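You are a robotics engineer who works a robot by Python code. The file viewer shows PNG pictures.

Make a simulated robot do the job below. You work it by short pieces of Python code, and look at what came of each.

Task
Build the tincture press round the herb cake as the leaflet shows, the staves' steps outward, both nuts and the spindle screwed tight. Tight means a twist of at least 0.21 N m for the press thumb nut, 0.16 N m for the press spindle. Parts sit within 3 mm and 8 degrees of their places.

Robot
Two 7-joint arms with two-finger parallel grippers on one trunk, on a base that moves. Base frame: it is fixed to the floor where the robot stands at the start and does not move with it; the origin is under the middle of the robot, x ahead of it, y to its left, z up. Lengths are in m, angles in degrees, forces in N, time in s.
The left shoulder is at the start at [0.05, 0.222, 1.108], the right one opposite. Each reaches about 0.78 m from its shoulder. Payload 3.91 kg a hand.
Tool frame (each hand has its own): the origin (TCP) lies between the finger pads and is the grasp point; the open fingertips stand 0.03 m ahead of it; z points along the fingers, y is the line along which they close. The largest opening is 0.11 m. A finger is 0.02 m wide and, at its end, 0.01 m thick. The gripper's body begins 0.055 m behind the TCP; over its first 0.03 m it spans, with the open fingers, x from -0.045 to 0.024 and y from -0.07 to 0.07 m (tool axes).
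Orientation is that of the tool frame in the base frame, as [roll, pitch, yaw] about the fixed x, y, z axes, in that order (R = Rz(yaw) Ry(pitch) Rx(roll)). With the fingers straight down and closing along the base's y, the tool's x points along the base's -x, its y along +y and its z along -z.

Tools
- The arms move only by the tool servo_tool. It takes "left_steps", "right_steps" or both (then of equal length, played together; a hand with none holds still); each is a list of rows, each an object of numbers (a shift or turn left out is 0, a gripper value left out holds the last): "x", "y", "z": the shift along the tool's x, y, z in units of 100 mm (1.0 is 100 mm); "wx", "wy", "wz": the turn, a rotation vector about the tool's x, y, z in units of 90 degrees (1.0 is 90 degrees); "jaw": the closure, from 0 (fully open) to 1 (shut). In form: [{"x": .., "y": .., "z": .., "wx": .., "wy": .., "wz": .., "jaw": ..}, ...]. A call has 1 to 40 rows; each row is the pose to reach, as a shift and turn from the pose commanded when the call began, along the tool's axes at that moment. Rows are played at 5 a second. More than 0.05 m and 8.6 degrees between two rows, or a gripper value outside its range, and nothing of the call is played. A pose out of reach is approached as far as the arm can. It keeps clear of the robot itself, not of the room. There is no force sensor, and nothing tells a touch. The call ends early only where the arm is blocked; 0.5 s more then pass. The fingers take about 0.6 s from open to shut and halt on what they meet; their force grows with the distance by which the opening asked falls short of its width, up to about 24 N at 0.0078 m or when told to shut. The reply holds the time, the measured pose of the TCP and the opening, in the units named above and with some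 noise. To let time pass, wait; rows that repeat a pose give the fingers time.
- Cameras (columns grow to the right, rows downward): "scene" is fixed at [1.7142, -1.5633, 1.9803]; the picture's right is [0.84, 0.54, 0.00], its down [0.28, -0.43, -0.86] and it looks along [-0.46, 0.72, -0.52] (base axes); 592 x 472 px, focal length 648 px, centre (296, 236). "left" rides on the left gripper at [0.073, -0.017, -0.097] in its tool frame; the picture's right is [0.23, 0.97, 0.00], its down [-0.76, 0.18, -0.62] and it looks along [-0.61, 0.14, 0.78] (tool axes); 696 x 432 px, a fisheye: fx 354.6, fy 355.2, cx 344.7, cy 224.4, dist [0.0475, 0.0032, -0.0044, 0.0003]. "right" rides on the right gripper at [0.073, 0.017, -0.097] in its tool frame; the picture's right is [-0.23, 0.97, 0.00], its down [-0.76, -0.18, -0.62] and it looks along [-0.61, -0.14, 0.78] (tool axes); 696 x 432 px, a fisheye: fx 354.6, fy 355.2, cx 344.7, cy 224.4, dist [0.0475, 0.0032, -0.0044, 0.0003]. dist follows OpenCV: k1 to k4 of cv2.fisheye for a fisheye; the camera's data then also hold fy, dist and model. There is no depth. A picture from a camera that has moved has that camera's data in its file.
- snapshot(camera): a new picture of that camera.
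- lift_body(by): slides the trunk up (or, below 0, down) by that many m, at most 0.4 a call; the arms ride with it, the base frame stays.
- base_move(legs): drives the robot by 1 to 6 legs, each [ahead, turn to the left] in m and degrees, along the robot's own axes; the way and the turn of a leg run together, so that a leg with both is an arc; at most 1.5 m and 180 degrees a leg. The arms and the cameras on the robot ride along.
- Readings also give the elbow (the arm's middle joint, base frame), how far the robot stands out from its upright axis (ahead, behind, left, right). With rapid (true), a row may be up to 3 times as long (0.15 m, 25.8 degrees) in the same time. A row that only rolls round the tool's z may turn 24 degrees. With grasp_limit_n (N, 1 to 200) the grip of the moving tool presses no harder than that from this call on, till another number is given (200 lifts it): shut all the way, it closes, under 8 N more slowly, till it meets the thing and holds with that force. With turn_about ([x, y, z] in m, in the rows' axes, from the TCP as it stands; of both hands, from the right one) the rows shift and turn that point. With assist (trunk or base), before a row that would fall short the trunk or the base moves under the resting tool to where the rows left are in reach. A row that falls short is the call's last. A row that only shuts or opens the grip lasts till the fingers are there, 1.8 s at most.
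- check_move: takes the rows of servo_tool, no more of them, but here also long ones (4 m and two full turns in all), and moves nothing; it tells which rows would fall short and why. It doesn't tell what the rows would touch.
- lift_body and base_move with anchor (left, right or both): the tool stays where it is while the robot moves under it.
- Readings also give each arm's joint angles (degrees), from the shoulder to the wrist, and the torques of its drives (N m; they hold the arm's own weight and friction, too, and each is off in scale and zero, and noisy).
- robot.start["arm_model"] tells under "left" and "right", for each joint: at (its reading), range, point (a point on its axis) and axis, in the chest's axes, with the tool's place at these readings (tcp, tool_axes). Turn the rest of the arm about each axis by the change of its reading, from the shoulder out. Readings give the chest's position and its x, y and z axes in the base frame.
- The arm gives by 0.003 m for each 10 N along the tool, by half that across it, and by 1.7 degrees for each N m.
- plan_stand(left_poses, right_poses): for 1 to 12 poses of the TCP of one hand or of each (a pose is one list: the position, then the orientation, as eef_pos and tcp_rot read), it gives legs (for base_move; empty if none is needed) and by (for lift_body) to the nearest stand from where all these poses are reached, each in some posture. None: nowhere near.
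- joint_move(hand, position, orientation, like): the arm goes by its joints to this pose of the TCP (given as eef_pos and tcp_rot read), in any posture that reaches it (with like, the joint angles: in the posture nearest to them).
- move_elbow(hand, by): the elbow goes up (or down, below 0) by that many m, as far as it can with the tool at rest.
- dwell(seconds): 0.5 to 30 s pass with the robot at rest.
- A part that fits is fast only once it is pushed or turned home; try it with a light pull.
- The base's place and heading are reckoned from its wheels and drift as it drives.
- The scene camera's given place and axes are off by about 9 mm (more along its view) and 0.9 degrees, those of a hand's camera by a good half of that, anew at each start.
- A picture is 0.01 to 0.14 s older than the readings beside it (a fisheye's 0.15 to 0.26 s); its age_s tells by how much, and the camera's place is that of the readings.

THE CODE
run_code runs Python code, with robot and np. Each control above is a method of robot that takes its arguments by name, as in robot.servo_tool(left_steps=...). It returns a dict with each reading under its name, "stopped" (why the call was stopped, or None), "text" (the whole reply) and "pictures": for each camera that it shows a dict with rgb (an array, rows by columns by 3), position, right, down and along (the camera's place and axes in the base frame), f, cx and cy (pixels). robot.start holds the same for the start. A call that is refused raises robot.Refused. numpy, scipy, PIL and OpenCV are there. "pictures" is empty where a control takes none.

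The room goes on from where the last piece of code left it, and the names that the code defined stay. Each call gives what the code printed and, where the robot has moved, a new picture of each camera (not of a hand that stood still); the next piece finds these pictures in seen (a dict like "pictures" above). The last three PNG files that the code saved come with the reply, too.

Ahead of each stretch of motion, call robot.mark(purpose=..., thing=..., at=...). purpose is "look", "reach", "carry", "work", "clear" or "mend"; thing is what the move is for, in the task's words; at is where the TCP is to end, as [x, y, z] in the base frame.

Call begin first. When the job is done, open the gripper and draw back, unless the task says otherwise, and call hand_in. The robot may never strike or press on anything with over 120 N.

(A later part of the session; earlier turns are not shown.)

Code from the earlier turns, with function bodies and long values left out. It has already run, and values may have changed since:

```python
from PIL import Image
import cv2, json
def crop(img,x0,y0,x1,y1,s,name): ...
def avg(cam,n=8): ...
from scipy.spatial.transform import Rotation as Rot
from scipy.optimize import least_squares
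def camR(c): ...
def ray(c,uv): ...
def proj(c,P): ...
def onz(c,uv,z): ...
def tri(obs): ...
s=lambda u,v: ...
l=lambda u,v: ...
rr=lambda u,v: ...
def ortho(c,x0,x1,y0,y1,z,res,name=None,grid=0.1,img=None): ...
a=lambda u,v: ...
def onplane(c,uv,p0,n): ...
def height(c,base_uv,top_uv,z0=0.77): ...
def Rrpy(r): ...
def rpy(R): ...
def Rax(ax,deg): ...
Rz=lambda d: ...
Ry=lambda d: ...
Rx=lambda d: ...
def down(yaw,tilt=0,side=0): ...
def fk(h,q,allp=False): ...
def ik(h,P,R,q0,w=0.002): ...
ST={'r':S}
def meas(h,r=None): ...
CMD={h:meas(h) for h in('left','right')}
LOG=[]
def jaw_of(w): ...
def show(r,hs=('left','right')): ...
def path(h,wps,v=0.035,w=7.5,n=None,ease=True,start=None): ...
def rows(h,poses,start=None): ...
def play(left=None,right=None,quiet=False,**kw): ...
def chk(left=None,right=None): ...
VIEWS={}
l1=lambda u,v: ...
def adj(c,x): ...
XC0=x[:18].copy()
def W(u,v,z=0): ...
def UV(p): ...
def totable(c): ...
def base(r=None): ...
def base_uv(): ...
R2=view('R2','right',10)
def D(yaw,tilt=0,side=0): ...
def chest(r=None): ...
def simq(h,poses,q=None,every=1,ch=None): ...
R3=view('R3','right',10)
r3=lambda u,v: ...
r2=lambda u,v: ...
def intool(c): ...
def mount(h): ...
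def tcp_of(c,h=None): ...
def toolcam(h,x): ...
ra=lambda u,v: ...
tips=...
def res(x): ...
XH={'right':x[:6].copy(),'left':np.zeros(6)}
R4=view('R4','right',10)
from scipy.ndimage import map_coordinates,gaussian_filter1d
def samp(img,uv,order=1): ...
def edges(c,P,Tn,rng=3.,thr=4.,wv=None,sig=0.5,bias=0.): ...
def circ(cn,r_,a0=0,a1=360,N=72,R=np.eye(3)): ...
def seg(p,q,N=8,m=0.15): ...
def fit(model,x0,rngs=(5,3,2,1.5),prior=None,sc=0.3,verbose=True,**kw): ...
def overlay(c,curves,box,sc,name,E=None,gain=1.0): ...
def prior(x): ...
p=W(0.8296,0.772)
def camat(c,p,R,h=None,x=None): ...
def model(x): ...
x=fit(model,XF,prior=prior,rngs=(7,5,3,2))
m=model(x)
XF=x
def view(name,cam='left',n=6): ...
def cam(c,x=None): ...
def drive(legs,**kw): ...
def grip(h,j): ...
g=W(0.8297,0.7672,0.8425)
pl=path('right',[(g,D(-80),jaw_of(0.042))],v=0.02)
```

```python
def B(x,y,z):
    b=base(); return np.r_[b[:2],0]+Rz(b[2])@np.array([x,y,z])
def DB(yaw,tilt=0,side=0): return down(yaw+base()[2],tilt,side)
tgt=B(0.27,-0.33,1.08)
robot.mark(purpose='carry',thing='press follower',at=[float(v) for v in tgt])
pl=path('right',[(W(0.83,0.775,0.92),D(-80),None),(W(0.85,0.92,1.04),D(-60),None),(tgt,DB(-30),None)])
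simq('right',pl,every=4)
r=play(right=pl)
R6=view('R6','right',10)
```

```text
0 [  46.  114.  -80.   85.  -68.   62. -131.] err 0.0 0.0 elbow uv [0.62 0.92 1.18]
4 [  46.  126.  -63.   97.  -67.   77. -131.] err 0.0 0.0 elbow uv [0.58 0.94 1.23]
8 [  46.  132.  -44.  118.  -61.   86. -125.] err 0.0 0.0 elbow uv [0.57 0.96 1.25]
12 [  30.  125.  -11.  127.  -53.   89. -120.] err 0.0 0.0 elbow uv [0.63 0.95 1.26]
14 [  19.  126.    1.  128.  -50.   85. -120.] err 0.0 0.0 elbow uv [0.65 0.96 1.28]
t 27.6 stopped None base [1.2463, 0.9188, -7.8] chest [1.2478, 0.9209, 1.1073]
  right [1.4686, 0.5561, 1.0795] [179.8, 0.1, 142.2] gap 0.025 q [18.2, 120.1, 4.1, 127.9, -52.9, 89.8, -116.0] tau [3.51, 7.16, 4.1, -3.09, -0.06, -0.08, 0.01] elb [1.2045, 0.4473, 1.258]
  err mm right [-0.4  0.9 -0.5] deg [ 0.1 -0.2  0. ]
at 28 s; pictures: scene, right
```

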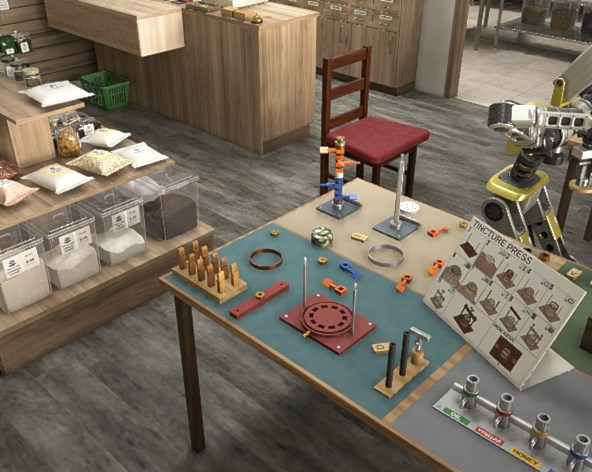

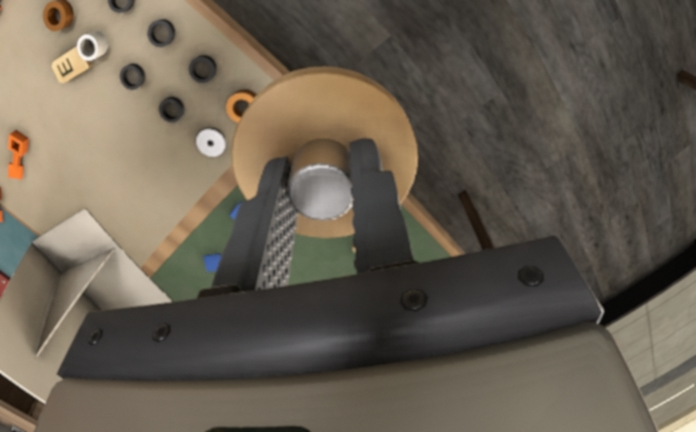

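```python
robot.mark(purpose='reach',thing='press sieve disc',at=[float(v) for v in W(0.34,0.955,0.832)])
r=drive([[0,-180]])
L2=view('L2','left',6)
```

```text
left cmd-meas [ 1.2 -1.4 -0.2] [ 0.  -0.   0.2]
right cmd-meas [-1.3  1.  -2.3] [-0.08  0.06  0.3 ]
t 35.1 stopped None base [1.2471, 0.9205, 174.4] chest [1.2479, 0.9212, 1.1073]
  left [0.7951, 0.8126, 1.2418] [179.9, 34.7, -10.9] gap 0.1101 q [139.7, 39.6, -95.3, 99.3, -76.4, 89.8, -124.9] tau [8.46, -1.12, 4.36, -3.57, -0.45, -0.42, 0.06] elb [1.0014, 0.5454, 1.29]
  right [1.0093, 1.2763, 1.0777] [179.9, 0.0, -35.3] gap 0.025 q [18.2, 120.1, 4.1, 128.0, -53.0, 89.8, -116.0] tau [3.55, 7.53, 4.29, -3.22, 0.03, 0.02, -0.01] elb [1.2679, 1.3999, 1.258]
table coords [   0.6254    1.4192 -175.7   ]
at 35 s; pictures: scene, right, left
```

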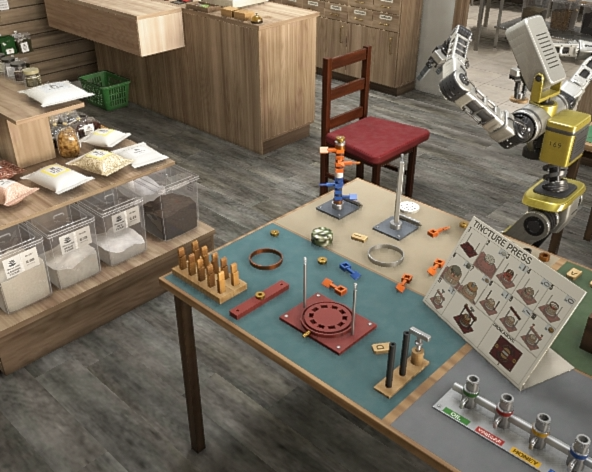

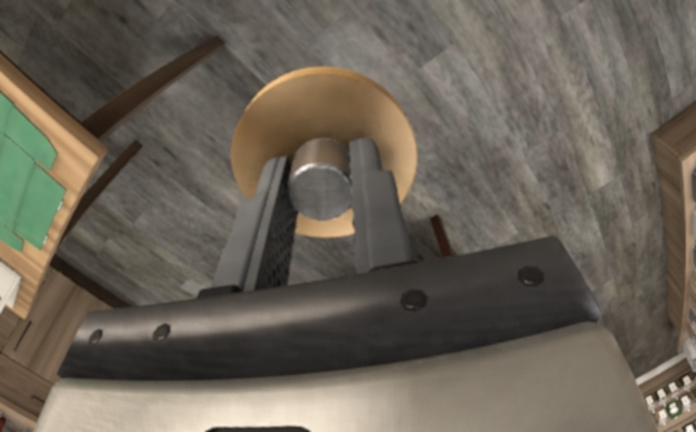

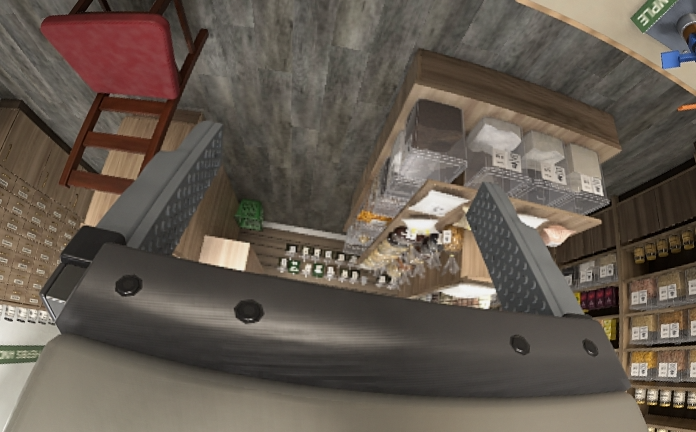

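```python
pl=path('left',[(W(0.33,1.02,1.04),D(-135),None)])
simq('left',pl,every=3); chk(left=pl)
r=play(left=pl)
L3=view('L3','left',8)
XH['left']=XC0[6:12].copy()
ortho(totable(cam(L3)),0.0,0.7,0.55,1.1,0.80,0.0006,'a.png',grid=0.05)
```

```text
0 [ 140.   42.  -96.  101.  -76.   91. -123.] err 0.0 0.0 elbow uv [0.45 1.   1.28]
3 [ 139.   55. -101.  111.  -72.   96. -113.] err 0.0 0.0 elbow uv [0.49 0.95 1.25]
6 [ 137.   69. -106.  117.  -72.  102. -106.] err 0.0 0.0 elbow uv [0.53 0.92 1.19]
9 [ 134.   82. -111.  118.  -75.  107. -105.] err 0.0 0.0 elbow uv [0.57 0.9  1.14]
10 [ 134.   84. -111.  117.  -75.  108. -105.] err 0.0 0.0 elbow uv [0.57 0.9  1.14]
every row is in reach
t 37.8 stopped None base [1.2471, 0.9205, 174.4] chest [1.2479, 0.9212, 1.1079]
  left [0.8891, 0.5788, 1.0385] [180.0, 0.0, 35.1] gap 0.1101 q [130.9, 84.3, -108.2, 118.1, -75.5, 107.9, -104.0] tau [6.13, -5.54, 4.77, -1.66, -0.03, -0.04, 0.07] elb [1.1062, 0.4145, 1.1346]
  err mm left [ 1.6  0.7 -1.5] deg [-0. -0.  0.]
at 38 s; pictures: scene, left, a.png
```

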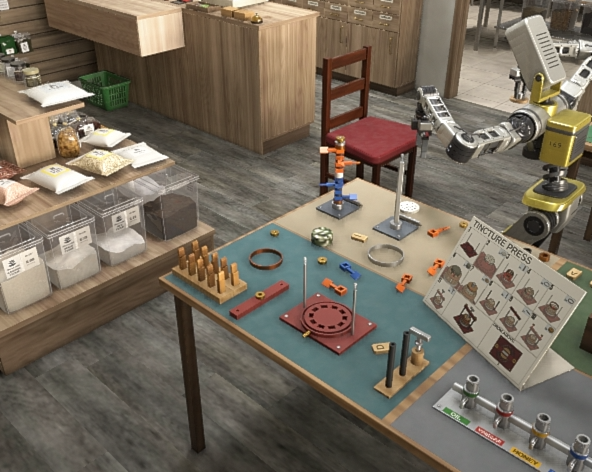

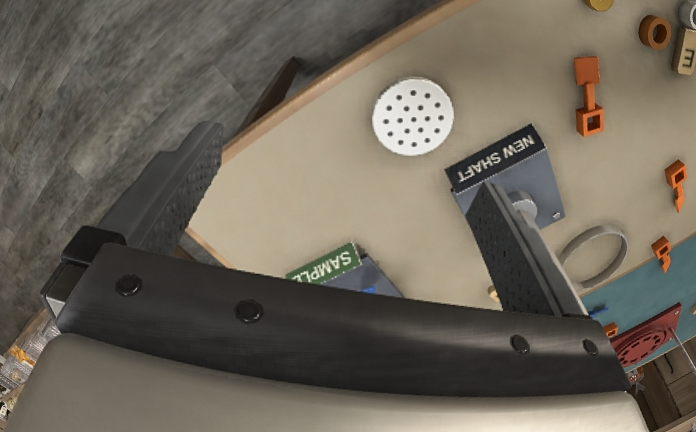

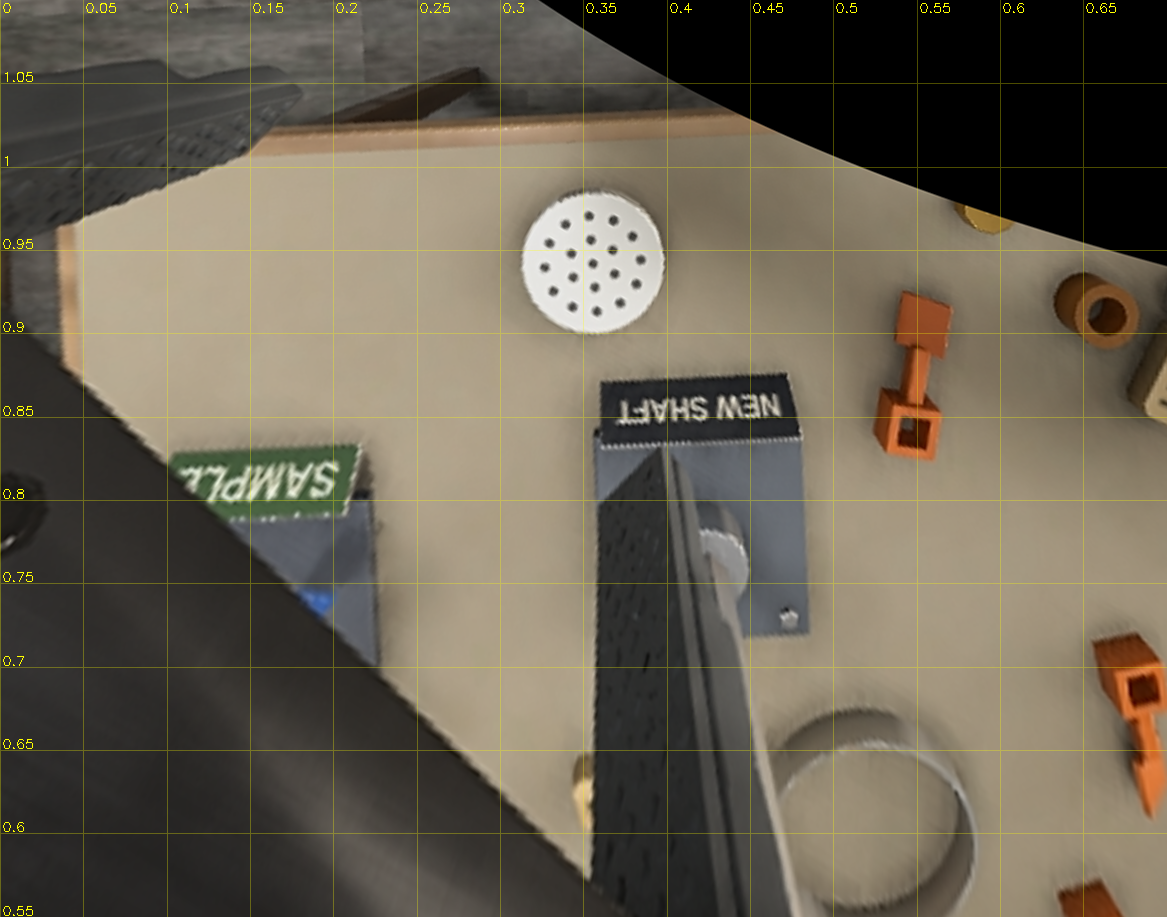

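```python
def segdist(p,a_,b):
    t=np.clip(np.dot(p-a_,b-a_)/np.dot(b-a_,b-a_),0,1); return np.linalg.norm(a_+t*(b-a_)-p)
def armpts(h,q):
    cp,cR=chest(); P,T,pts,_=fk(h,q,True); return [cR@p+cp for p in(pts[1],pts[3],pts[5],P)]
pl=path('left',[(W(0.356,0.947,0.90),D(-100),None)])
q=simq('left',pl+path('left',[(W(0.356,0.944,0.832),D(-100),None)],start=pl[-1][:2]),every=3)
A=armpts('left',q); print(min(segdist(W(0.42,0.78,z),A[i],A[i+1]) for z in np.arange(0.8,1.1,.01) for i in range(3)))
r=play(left=pl)
L4=view('L4','left',8)
crop(L4['rgb'],190,20,560,300,4,'a.png'); crop(L3['rgb'],190,60,560,260,4,'b.png')
```

```text
0 [ 130.   86. -109.  118.  -78.  107. -103.] err 0.0 0.0 elbow uv [0.58 0.9  1.13]
3 [ 124.   96. -115.  119.  -89.   99.  -93.] err 0.0 0.0 elbow uv [0.62 0.9  1.09]
6 [ 120.  100. -120.  116.  -95.   92.  -87.] err 0.0 0.0 elbow uv [0.64 0.9  1.08]
9 [ 115.   98. -128.  114.  -98.   80.  -87.] err 0.0 0.0 elbow uv [0.64 0.9  1.09]
10 [ 115.   98. -129.  113.  -99.   78.  -87.] err 0.0 0.0 elbow uv [0.63 0.9  1.09]
0.15194536708021544
t 39.7 stopped None base [1.2471, 0.9205, 174.4] chest [1.2472, 0.9208, 1.1043]
  left [0.9027, 0.5011, 0.8994] [-179.9, -0.1, 70.7] gap 0.1101 q [119.5, 100.3, -119.3, 116.8, -94.6, 92.2, -86.2] tau [4.34, -3.92, 5.25, -0.16, -0.07, -0.02, 0.04] elb [1.1766, 0.4072, 1.08]
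  err mm left [ 2.2 -0.6 -0.6] deg [0.13 0.06 0.6 ]
at 40 s; pictures: scene, left, a.png, b.png
```

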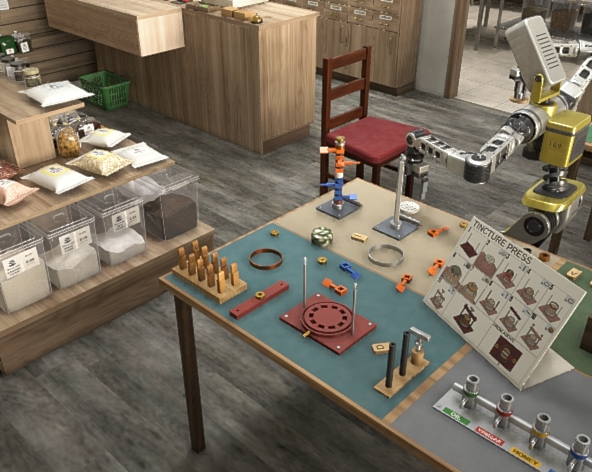

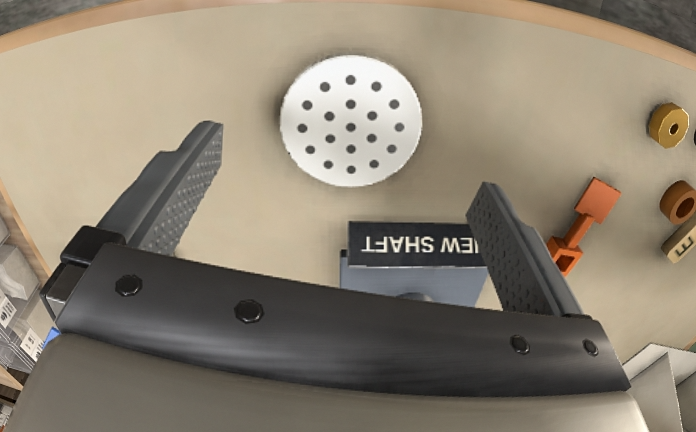

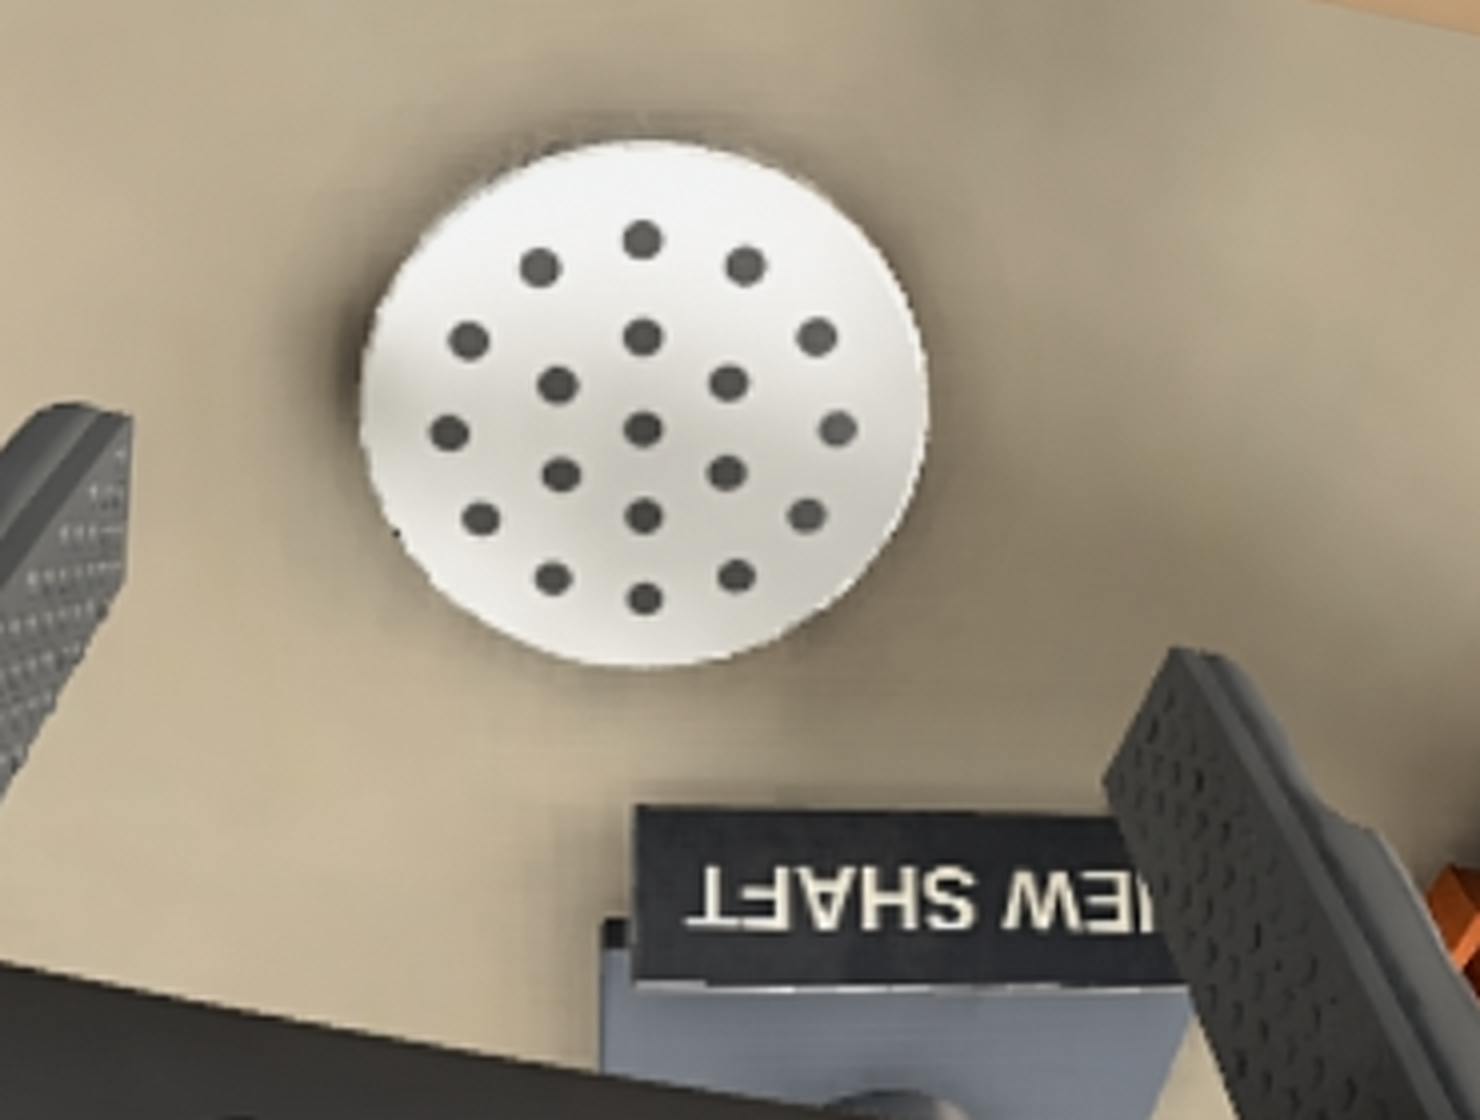

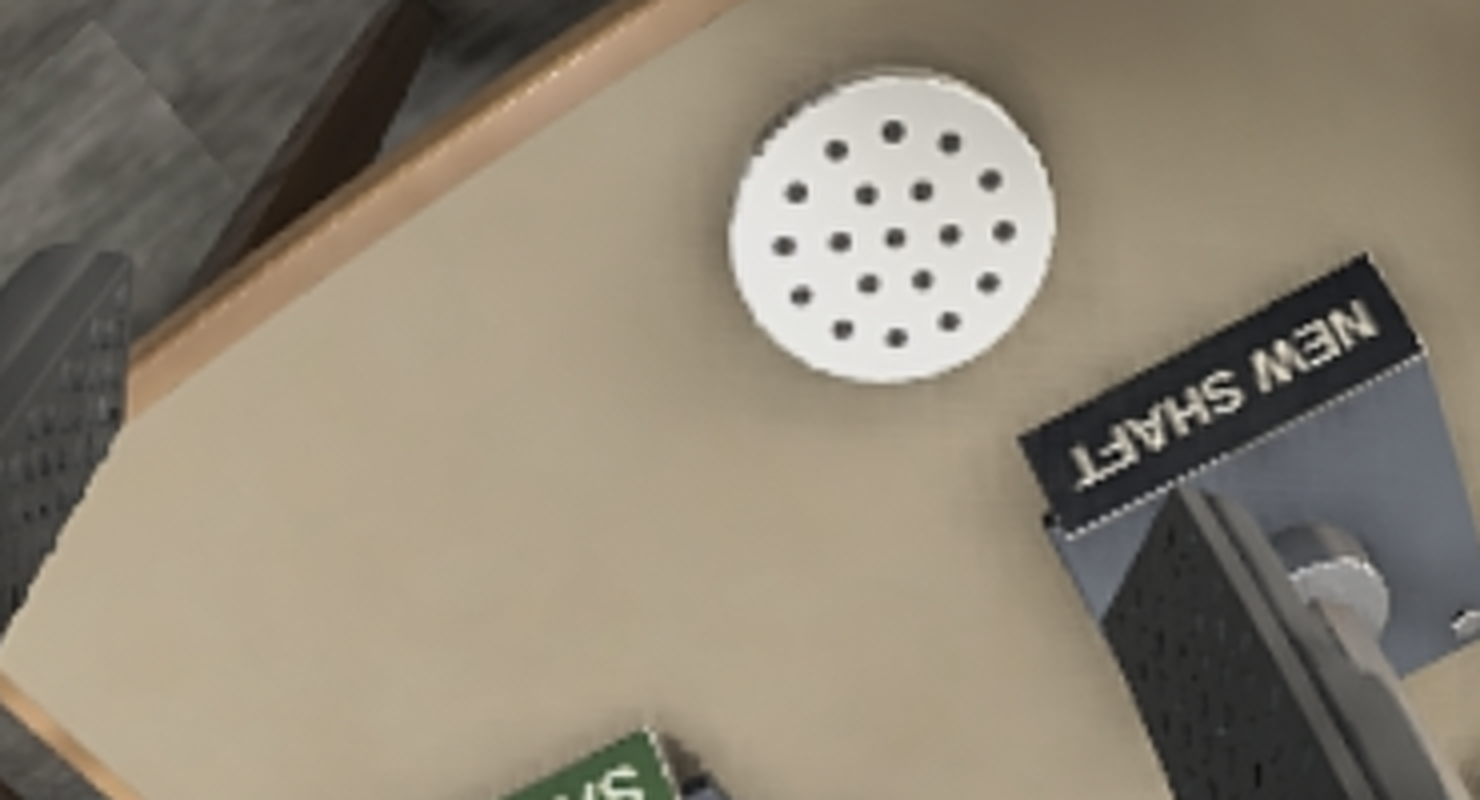

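```python
def blob(c,uv,r_=5,dark=True):
    g=c['f32'].mean(2); u,v=uv
    for it in range(3):
        x0,y0=int(u)-r_-2,int(v)-r_-2; sub=g[y0:y0+2*r_+5,x0:x0+2*r_+5]; Y,X=np.mgrid[y0:y0+sub.shape[0],x0:x0+sub.shape[1]]+0.5
        d=np.hypot(X-u,Y-v); bg=np.median(sub[(d>r_)&(d<r_+1.5)]); w_=(bg-sub) if dark else (sub-bg); w_=np.clip(w_,0,None)*(d<=r_); w_=np.clip(w_-0.15*w_.max(),0,0.65*w_.max())
        u,v=(w_*X).sum()/w_.sum(),(w_*Y).sum()/w_.sum()
    return np.array([u,v])
def dots(cx,cy,z,a_,r1,r2,R=np.eye(3)):
    o=[[0,0,0]]+[[r1*np.cos(a_+k*np.pi/3),r1*np.sin(a_+k*np.pi/3),0] for k in range(6)]+[[r2*np.cos(a_+k*np.pi/6),r2*np.sin(a_+k*np.pi/6),0] for k in range(12)]
    return np.array(o)@R.T+[cx,cy,z]
l4=lambda u,v:(190+u/4,20+v/4); l3=lambda u,v:(190+u/4,60+v/4)
DOT={}
for nm,c,c0,c1,rb in(('L3',L3,l3(895,238),l3(866,195),5),('L4',L4,l4(644,429),l4(643,337),8)):
    p0,p1=onz(cam(c),[c0,c1],0.803); d=p1-p0; a_=np.arctan2(d[1],d[0])%(np.pi/3); r1=np.hypot(*d[:2]); print(nm,UV(p0),np.degrees(a_),r1)
    DOT[nm]=np.array([blob(c,uv,rb) for uv in proj(cam(c),dots(*p0,a_,r1,2.03*r1))])
tipsL=[(l4(133,416),1,-.055),(l4(126,582),-1,-.055),(l4(1171,648),1,.055),(l4(1102,783),-1,.055)]
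def pert(c,d,useR='meas'):
    p,R=c['cmd']; R=c['tcp'][1] if useR=='meas' else R
    return p+d[:3],Rot.from_rotvec(d[3:6]).as_matrix()@R
def res(x):
    o=[]; ct=toolcam('left',x[:6])
    for k,(nm,c) in enumerate((('L3',L3),('L4',L4))):
        d=x[14+6*k:20+6*k]; o+=list(((proj(camat(c,*pert(c,d),x=x[:6]),dots(*x[6:12]))-DOT[nm])/0.1).ravel())+list(d[:3]/.0004)+list(d[3:]/np.radians(.1))
    for uv,sx,y in tipsL: o+=list((proj(ct,[sx*x[12],y,x[13]])[0]-uv)/.4)
    return np.array(o+list(x[:3]/.005)+list(x[3:6]/np.radians(.5))+[(x[12]-.0095)/.001,(x[13]-.03)/.0007])
sol=least_squares(res,np.r_[np.zeros(6),p0,a_,r1,2*r1,.0095,.03,np.zeros(12)],loss='soft_l1',x_scale='jac'); x=sol.x
sd=np.sqrt(np.diag(np.linalg.inv(sol.jac.T@sol.jac)))
print(x[:3]*1000,np.degrees(x[3:6]),'sd',sd[:3]*1000,np.degrees(sd[3:6])); print(UV(x[6:9]),sd[6:9],x[10:14]); print(np.round(sol.fun,1))
XH['left']=x[:6].copy(); DISC=x[6:12].copy(); L4d=x[20:26].copy(); L3d=x[14:20].copy()
c4=camat(L4,*pert(L4,L4d)); y=fit(lambda y:[(c4,*circ([y[0],y[1],DISC[2]],y[2]))],[DISC[0],DISC[1],0.041]); print(UV([y[0],y[1],0]),y[2])
```

```text
L3 [[0.3556 0.9434 0.803 ]] 25.238398579984537 0.014155198565818029
L4 [[0.3531 0.9421 0.803 ]] 24.6459599277824 0.014724434985322618
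[-4.7177  1.8208  2.4906] [ 0.3476  0.3189 -0.5864] sd [0.5037 0.5853 0.6489] [0.1501 0.17   0.0924]
[[0.3557 0.9413 0.81  ]] [0.0004 0.0007 0.0014] [0.0136 0.0273 0.0094 0.03  ]
[-0.3  0.5 -0.1 -0.1  0.2 -0.2 -0.9  0.3  0.6 -0.1  0.5  0.4 -0.5 -0.  -0.2 -0.1 -0.2 -0.1 -0.5  0.1 -0.4 -0.4  0.3  0.3  1.9  0.2  0.  -1.2 -0.4  0.2  0.
 -0.4  0.6 -0.1  0.1  0.5 -0.  -0.3 -0.   0.6 -0.2  0.6  0.1  1.5  0.8 -0.2  0.4  0.2  0.2 -0.2  0.5 -0.6 -0.3 -0.9  0.3 -0.1 -0.2 -0.4 -0.7  0.1  0.1  0.3
 -0.4 -0.2 -1.3  0.7 -0.1 -1.   0.4  0.4  0.6  1.1 -1.  -0.4 -0.4 -0.4 -0.1  0.8  0.1  0.9  0.3  0.2  0.  -0.6  0.2 -0.3 -0.5 -1.3  0.9  0.5 -1.2 -0.1  0.7
 -0.3 -0.4 -0.1 -0.9  0.4  0.5  0.7  0.6 -1.2 -0.1 -0. ]
n 72 med res 0.133 inl 0.99
[[0.3558 0.942  0.    ]] 0.04004739912412151
at 40 s; pictures: none, as the robot has not moved
```

```python
g=W(0.3558,0.9416,0.8335)
pl=path('left',[(g,D(-100),jaw_of(0.098))],v=0.018)
r=play(left=pl+[(g,D(-100),1.0)])
L5=view('L5','left',8)
crop(L5['rgb'],190,20,560,300,4,'a.png')
```

```text
t 42.2 stopped None base [1.2471, 0.9205, 174.4] chest [1.2468, 0.9203, 1.1085]
  left [0.9027, 0.4966, 0.8313] [179.7, 0.1, 70.6] gap 0.0784 q [110.3, 97.6, -125.6, 113.3, -98.7, 77.1, -86.6] tau [4.44, -2.75, 5.0, -0.17, -0.02, -0.12, 0.06] elb [1.1679, 0.4084, 1.0895]
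  err mm left [ 3.3  0.2 -2.2] deg [-0.2  -0.25  0.5 ]
at 42 s; pictures: scene, left, a.png
```

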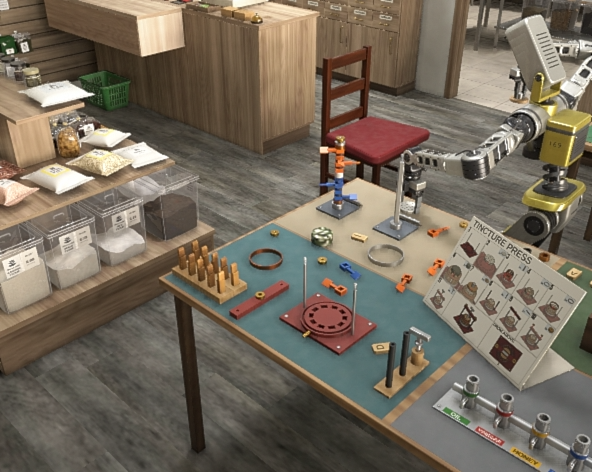

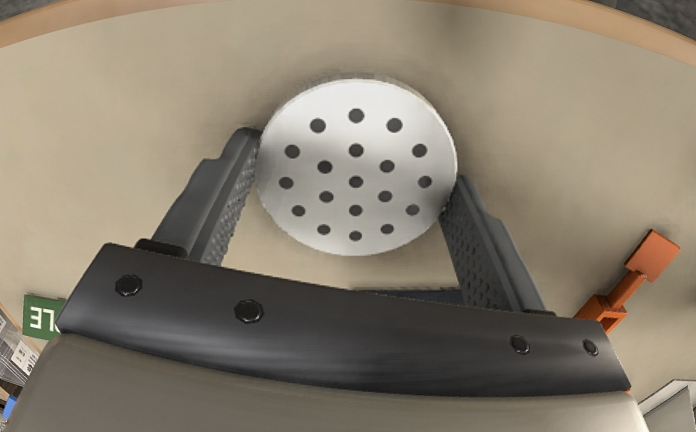

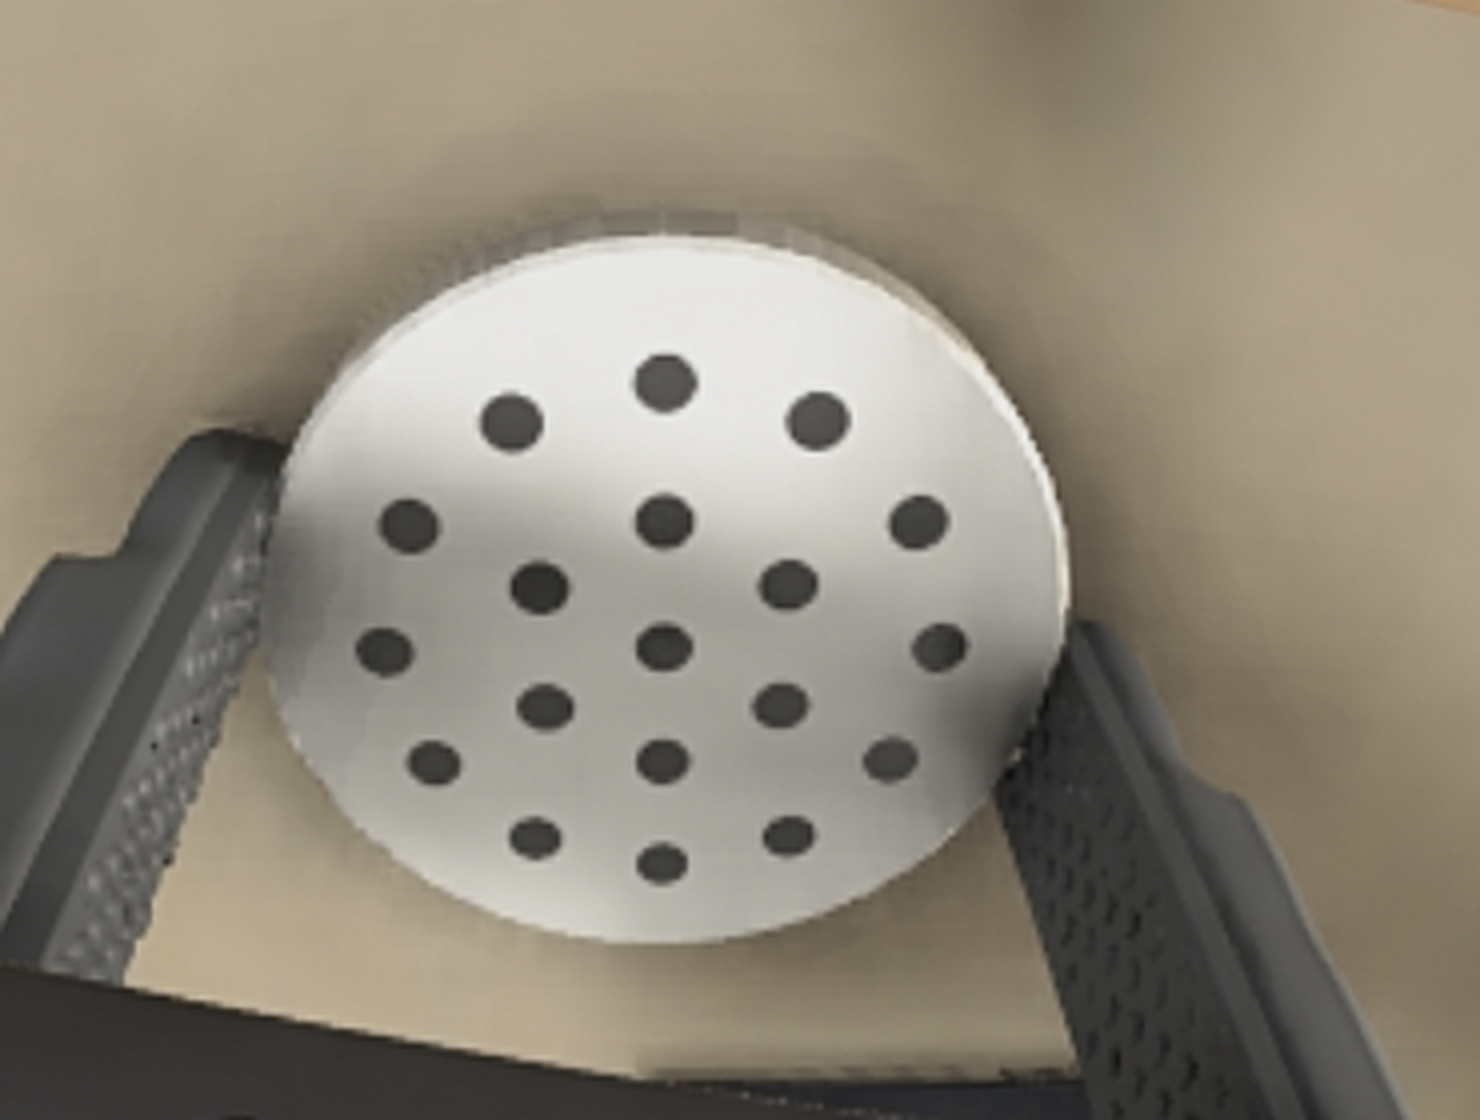

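```python
def disc_in_tool(c,x0=None):
    ct=toolcam('left',XH['left']); c0=dict(c); c0.update({k:ct[k] for k in('position','right','down','along')})
    f=lambda y:dots(y[0],y[1],y[2],y[3],DISC[4],DISC[5],Rot.from_rotvec([y[4],y[5],0]).as_matrix())
    if x0 is None:
        p0,p1=onz(c0,[l4(664,647),l4(664,521)],0.023); d=p1-p0; x0=np.r_[p0,np.arctan2(d[1],d[0]),0,0]
    y=x0
    for it in range(2):
        uv=np.array([blob(c,u,10) for u in proj(c0,f(y))]); so=least_squares(lambda y:(proj(c0,f(y))-uv).ravel(),y,loss='soft_l1',f_scale=.2); y=so.x
    print('disc in tool mm',y[:3]*1000,'tilt',np.degrees(y[4:]),'rms',np.std(so.fun).round(2)); return y
DT=disc_in_tool(L5)
c3=totable(camat(L3,*pert(L3,L3d)))
print(onz(c3,[(250,145),(300,113),(400,49),(440,22)],0.801),onz(c3,[(195,232),(240,270),(186,234),(228,268)],0.801))
ortho(c3,0.0,0.6,0.75,1.1,0.801,0.0005,'a.png',grid=0.05)
tgt=B(0.39,0.13,1.19)
robot.mark(purpose='carry',thing='press sieve disc',at=[float(v) for v in tgt])
pl=path('left',[(W(0.355,0.95,0.92),D(-100),None),(W(0.31,1.08,1.10),D(-135,5),None),(tgt,DB(5,15),None)])
simq('left',pl,every=4)
r=play(left=pl)
L6=view('L6','left',4); DT=disc_in_tool(L6,DT)
```

```text
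disc in tool mm [ 0.1039  0.2451 21.8348] tilt [-0.0631  0.1932] rms 0.1
[[0.1962 1.0014 0.801 ]
 [0.2614 1.0016 0.801 ]
 [0.3759 1.0074 0.801 ]
 [0.4202 1.0127 0.801 ]] [[0.0545 0.948  0.801 ]
 [0.0609 0.8651 0.801 ]
 [0.0406 0.9523 0.801 ]
 [0.0483 0.8767 0.801 ]]
0 [ 112.   99. -123.  114.  -97.   82.  -87.] err 0.0 0.0 elbow uv [0.64 0.9  1.09]
4 [ 122.   95. -108.  119.  -87.  103.  -90.] err 0.0 0.0 elbow uv [0.62 0.9  1.1 ]
8 [ 130.   75. -100.  118.  -71.  110.  -91.] err 0.0 0.0 elbow uv [0.54 0.91 1.17]
12 [132.  53. -93. 111. -65. 107. -98.] err 0.0 0.0 elbow uv [0.47 0.96 1.24]
16 [ 132.   35.  -89.  100.  -66.  103. -108.] err 0.0 0.0 elbow uv [0.42 1.02 1.28]
t 46.1 stopped None base [1.2471, 0.9205, 174.4] chest [1.2481, 0.9204, 1.1077]
  left [0.8461, 0.8292, 1.1907] [-179.9, 14.8, 0.1] gap 0.0784 q [130.5, 35.1, -87.5, 100.1, -66.3, 103.9, -106.7] tau [9.01, -0.9, 4.64, -3.49, -0.28, -0.27, 0.09] elb [0.9686, 0.5694, 1.2736]
  err mm left [-0.2  0.   0.7] deg [ 0.1  -0.2   0.67]
disc in tool mm [-0.5662  0.6325 23.2723] tilt [-0.1811 -1.4425] rms 3.92
at 46 s; pictures: scene, left, a.png
```

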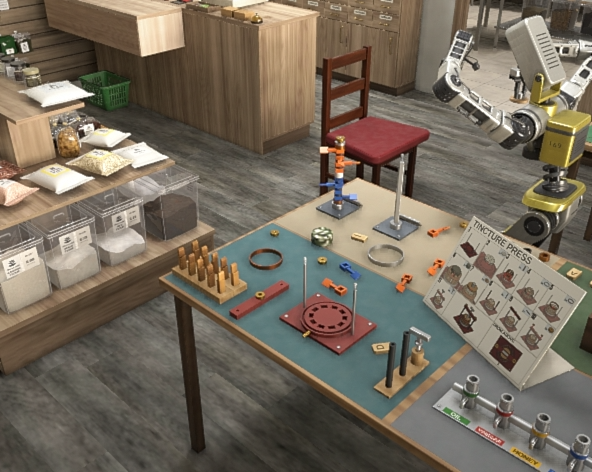

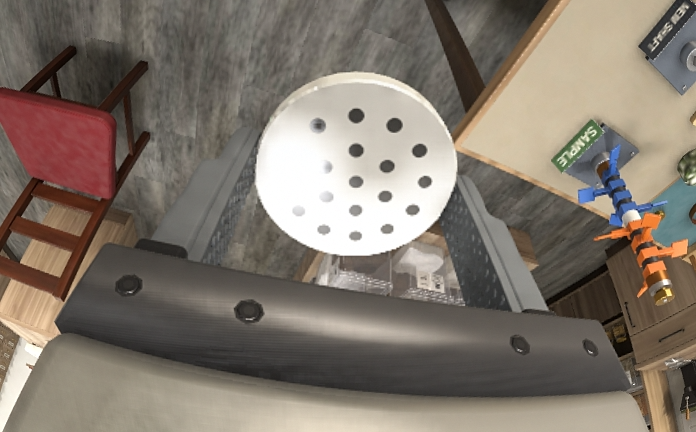

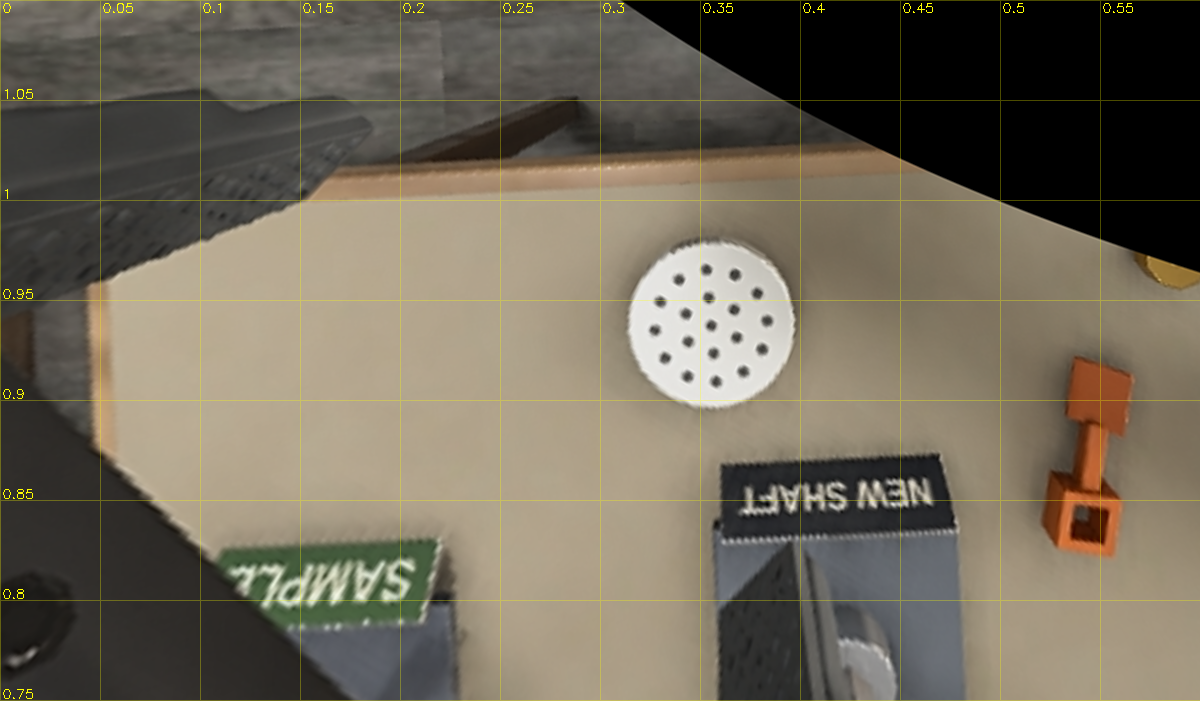

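```python
DT=np.array([0.0001,0.00025,0.02183,DT[3],0,0])
pNW=W(0.041,1.006); TA=-7.1; TO=pNW-Rz(TA)@np.array([0,1.02,0]); print(base_uv())
def legs_end(b,legs):
    x,y,h=b
    for d,t in legs:
        h0=np.radians(h); dt=np.radians(t)
        if abs(t)<1e-6: x+=d*np.cos(h0); y+=d*np.sin(h0)
        else: R_=d/dt; x+=R_*(np.sin(h0+dt)-np.sin(h0)); y-=R_*(np.cos(h0+dt)-np.cos(h0))
        h+=t
    return np.array([x,y,(h+180)%360-180])
b=base_uv(); legs=[[0.60,0],[0.65,-90-b[2]],[0.55,0]]; print(legs,legs_end(b,legs))
robot.mark(purpose='carry',thing='press sieve disc',at=[float(v) for v in W(0.555,0.197,0.86)])
r=drive(legs)
L7=view('L7','left',6)
ortho(totable(cam(L7)),-0.2,1.0,-0.3,0.7,0.801,0.001,'a.png',grid=0.1)
```

```text
[   0.6039    1.4041 -178.5   ]
[[0.6, 0], [0.65, np.float64(88.5)], [0.55, 0]] [ -0.4057   0.4177 -90.    ]
left cmd-meas [-0.1 -0.4 -4. ] [ 0.21  0.19 -0.05]
right cmd-meas [ 0.   2.6 -2.4] [ 0.06  0.08 -0.1 ]
t 55.8 stopped None base [0.1053, 0.068, -97.3] chest [0.1081, 0.0672, 1.1073]
  left [0.1846, -0.3358, 1.186] [-179.8, 14.8, 87.7] gap 0.0784 q [130.3, 35.2, -87.5, 100.3, -66.4, 103.9, -106.9] tau [9.89, -0.32, 4.47, -3.17, -0.24, -0.18, 0.06] elb [0.4501, -0.2214, 1.2698]
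  right [-0.2563, -0.1553, 1.0776] [-179.9, 0.0, 52.6] gap 0.025 q [18.3, 120.1, 4.1, 127.9, -52.9, 90.0, -116.0] tau [3.61, 7.48, 4.24, -3.13, 0.04, 0.05, 0.0] elb [-0.3707, 0.1102, 1.2561]
table coords [ -0.4238   0.417  -90.2   ]
at 56 s; pictures: scene, right, left, a.png
```

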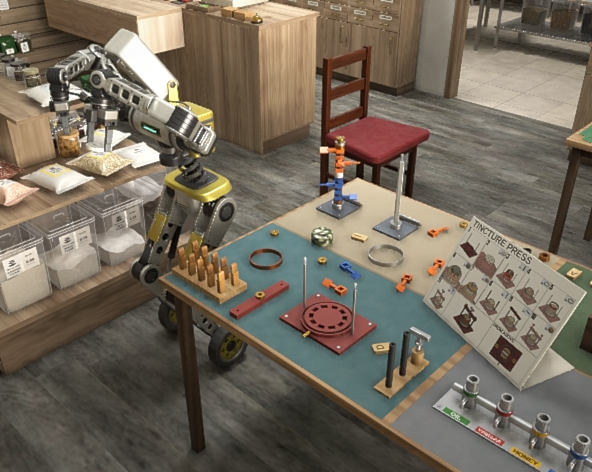

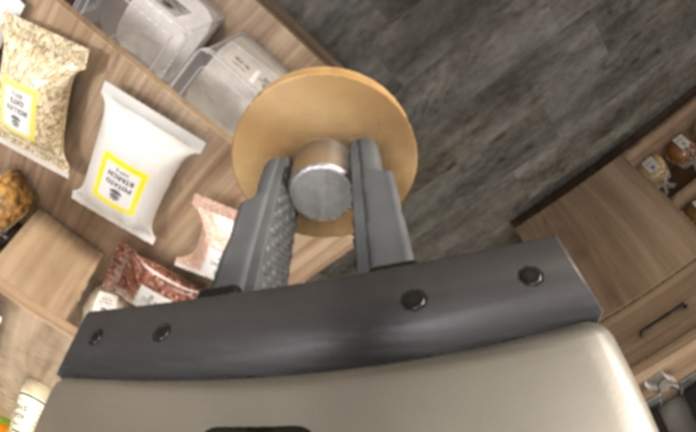

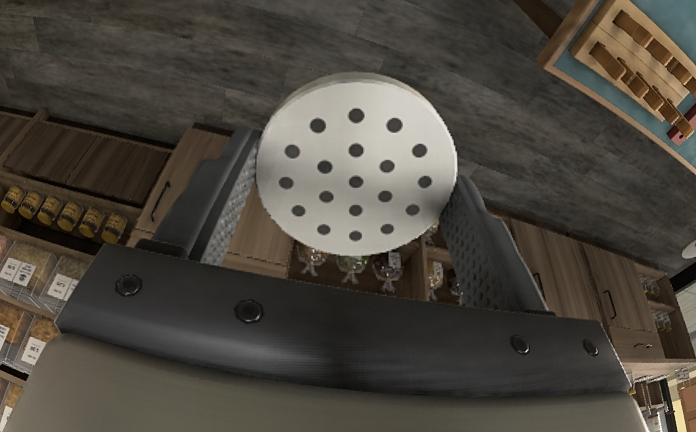

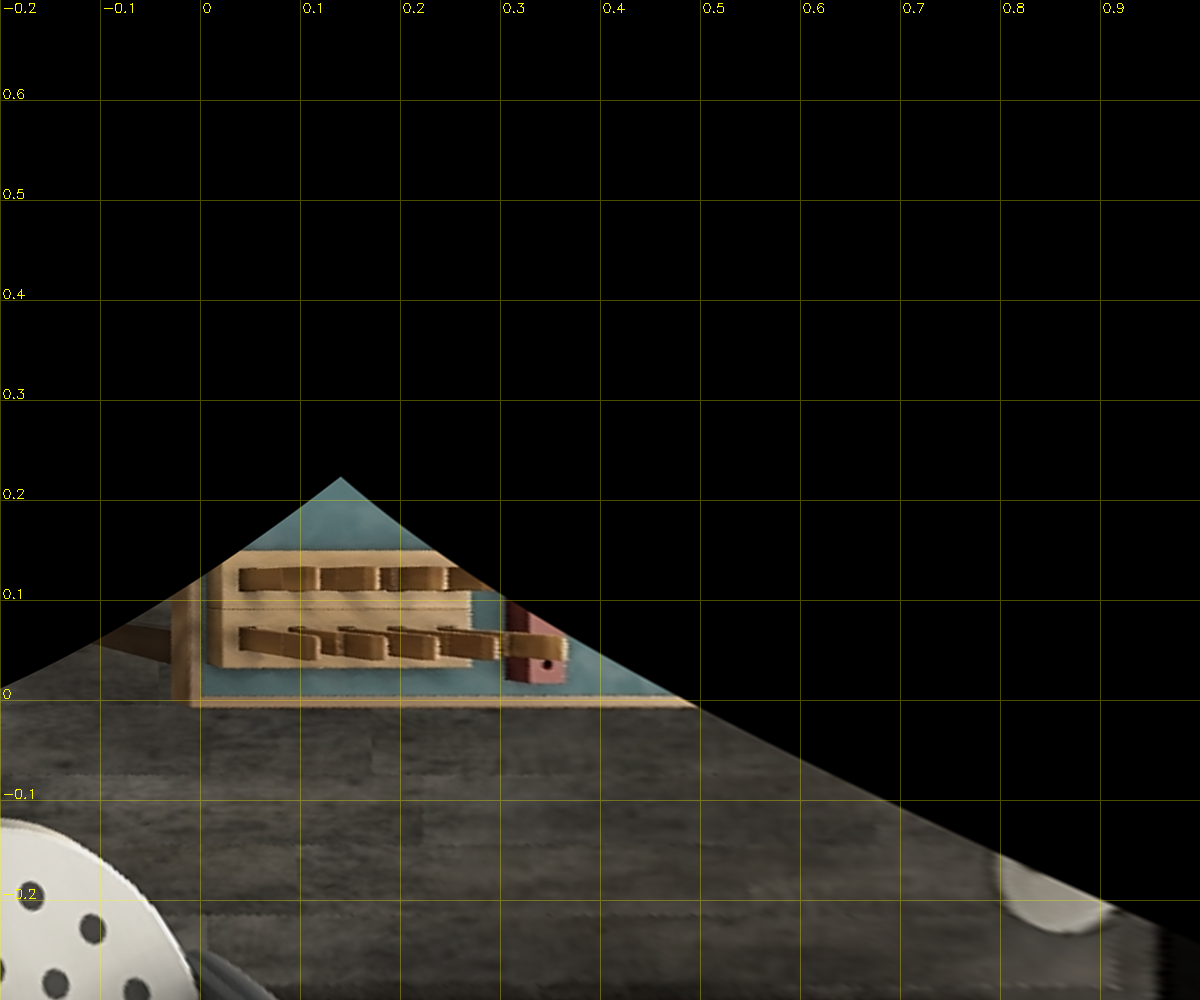

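```python
TO=W(-0.01,-0.008); b=base_uv(); print(b)
cc=totable(cam(L7)); print('shelf foot',onz(cc,[(100,128),(190,126),(510,217),(600,245),(650,262)],0))
legs=[[0.345,0],[0.65,-b[2]],[0.30,0]]; print(legs,legs_end(b,legs))
r=drive(legs)
L8=view('L8','left',6)
ortho(totable(cam(L8)),0.3,1.5,-0.3,0.7,0.801,0.001,'a.png',grid=0.1)
```

```text
[ -0.4138   0.425  -90.2   ]
shelf foot [[-1.3247 -1.1935  0.    ]
 [-0.7954 -1.0401  0.    ]
 [ 0.9988 -1.0473  0.    ]
 [ 1.853  -1.0233  0.    ]
 [ 2.5785 -1.007   0.    ]]
[[0.345, 0], [0.65, np.float64(90.2)], [0.3, 0]] [ 0.2979 -0.3343  0.    ]
left cmd-meas [ 1.2 -4.2 -1.2] [-0.09  0.1   0.07]
right cmd-meas [ 0.3 -4.2 -1.2] [-0.06 -0.08  0.1 ]
t 63.8 stopped None base [0.7211, -0.7728, -7.1] chest [0.721, -0.7755, 1.1063]
  left [1.1254, -0.6962, 1.1888] [-179.9, 14.9, 178.0] gap 0.0784 q [130.3, 35.2, -87.4, 100.3, -66.5, 103.9, -106.8] tau [9.42, -0.84, 4.43, -3.61, -0.23, -0.15, 0.04] elb [1.0064, -0.4316, 1.2724]
  right [0.9485, -1.1378, 1.0788] [-180.0, 0.1, 143.0] gap 0.025 q [18.4, 120.0, 4.1, 127.9, -52.9, 90.0, -116.0] tau [2.94, 7.05, 4.36, -3.4, 0.07, 0.03, -0.02] elb [0.6822, -1.2548, 1.2553]
table coords [ 0.3012 -0.3332  0.    ]
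at 64 s; pictures: scene, right, left, a.png
```

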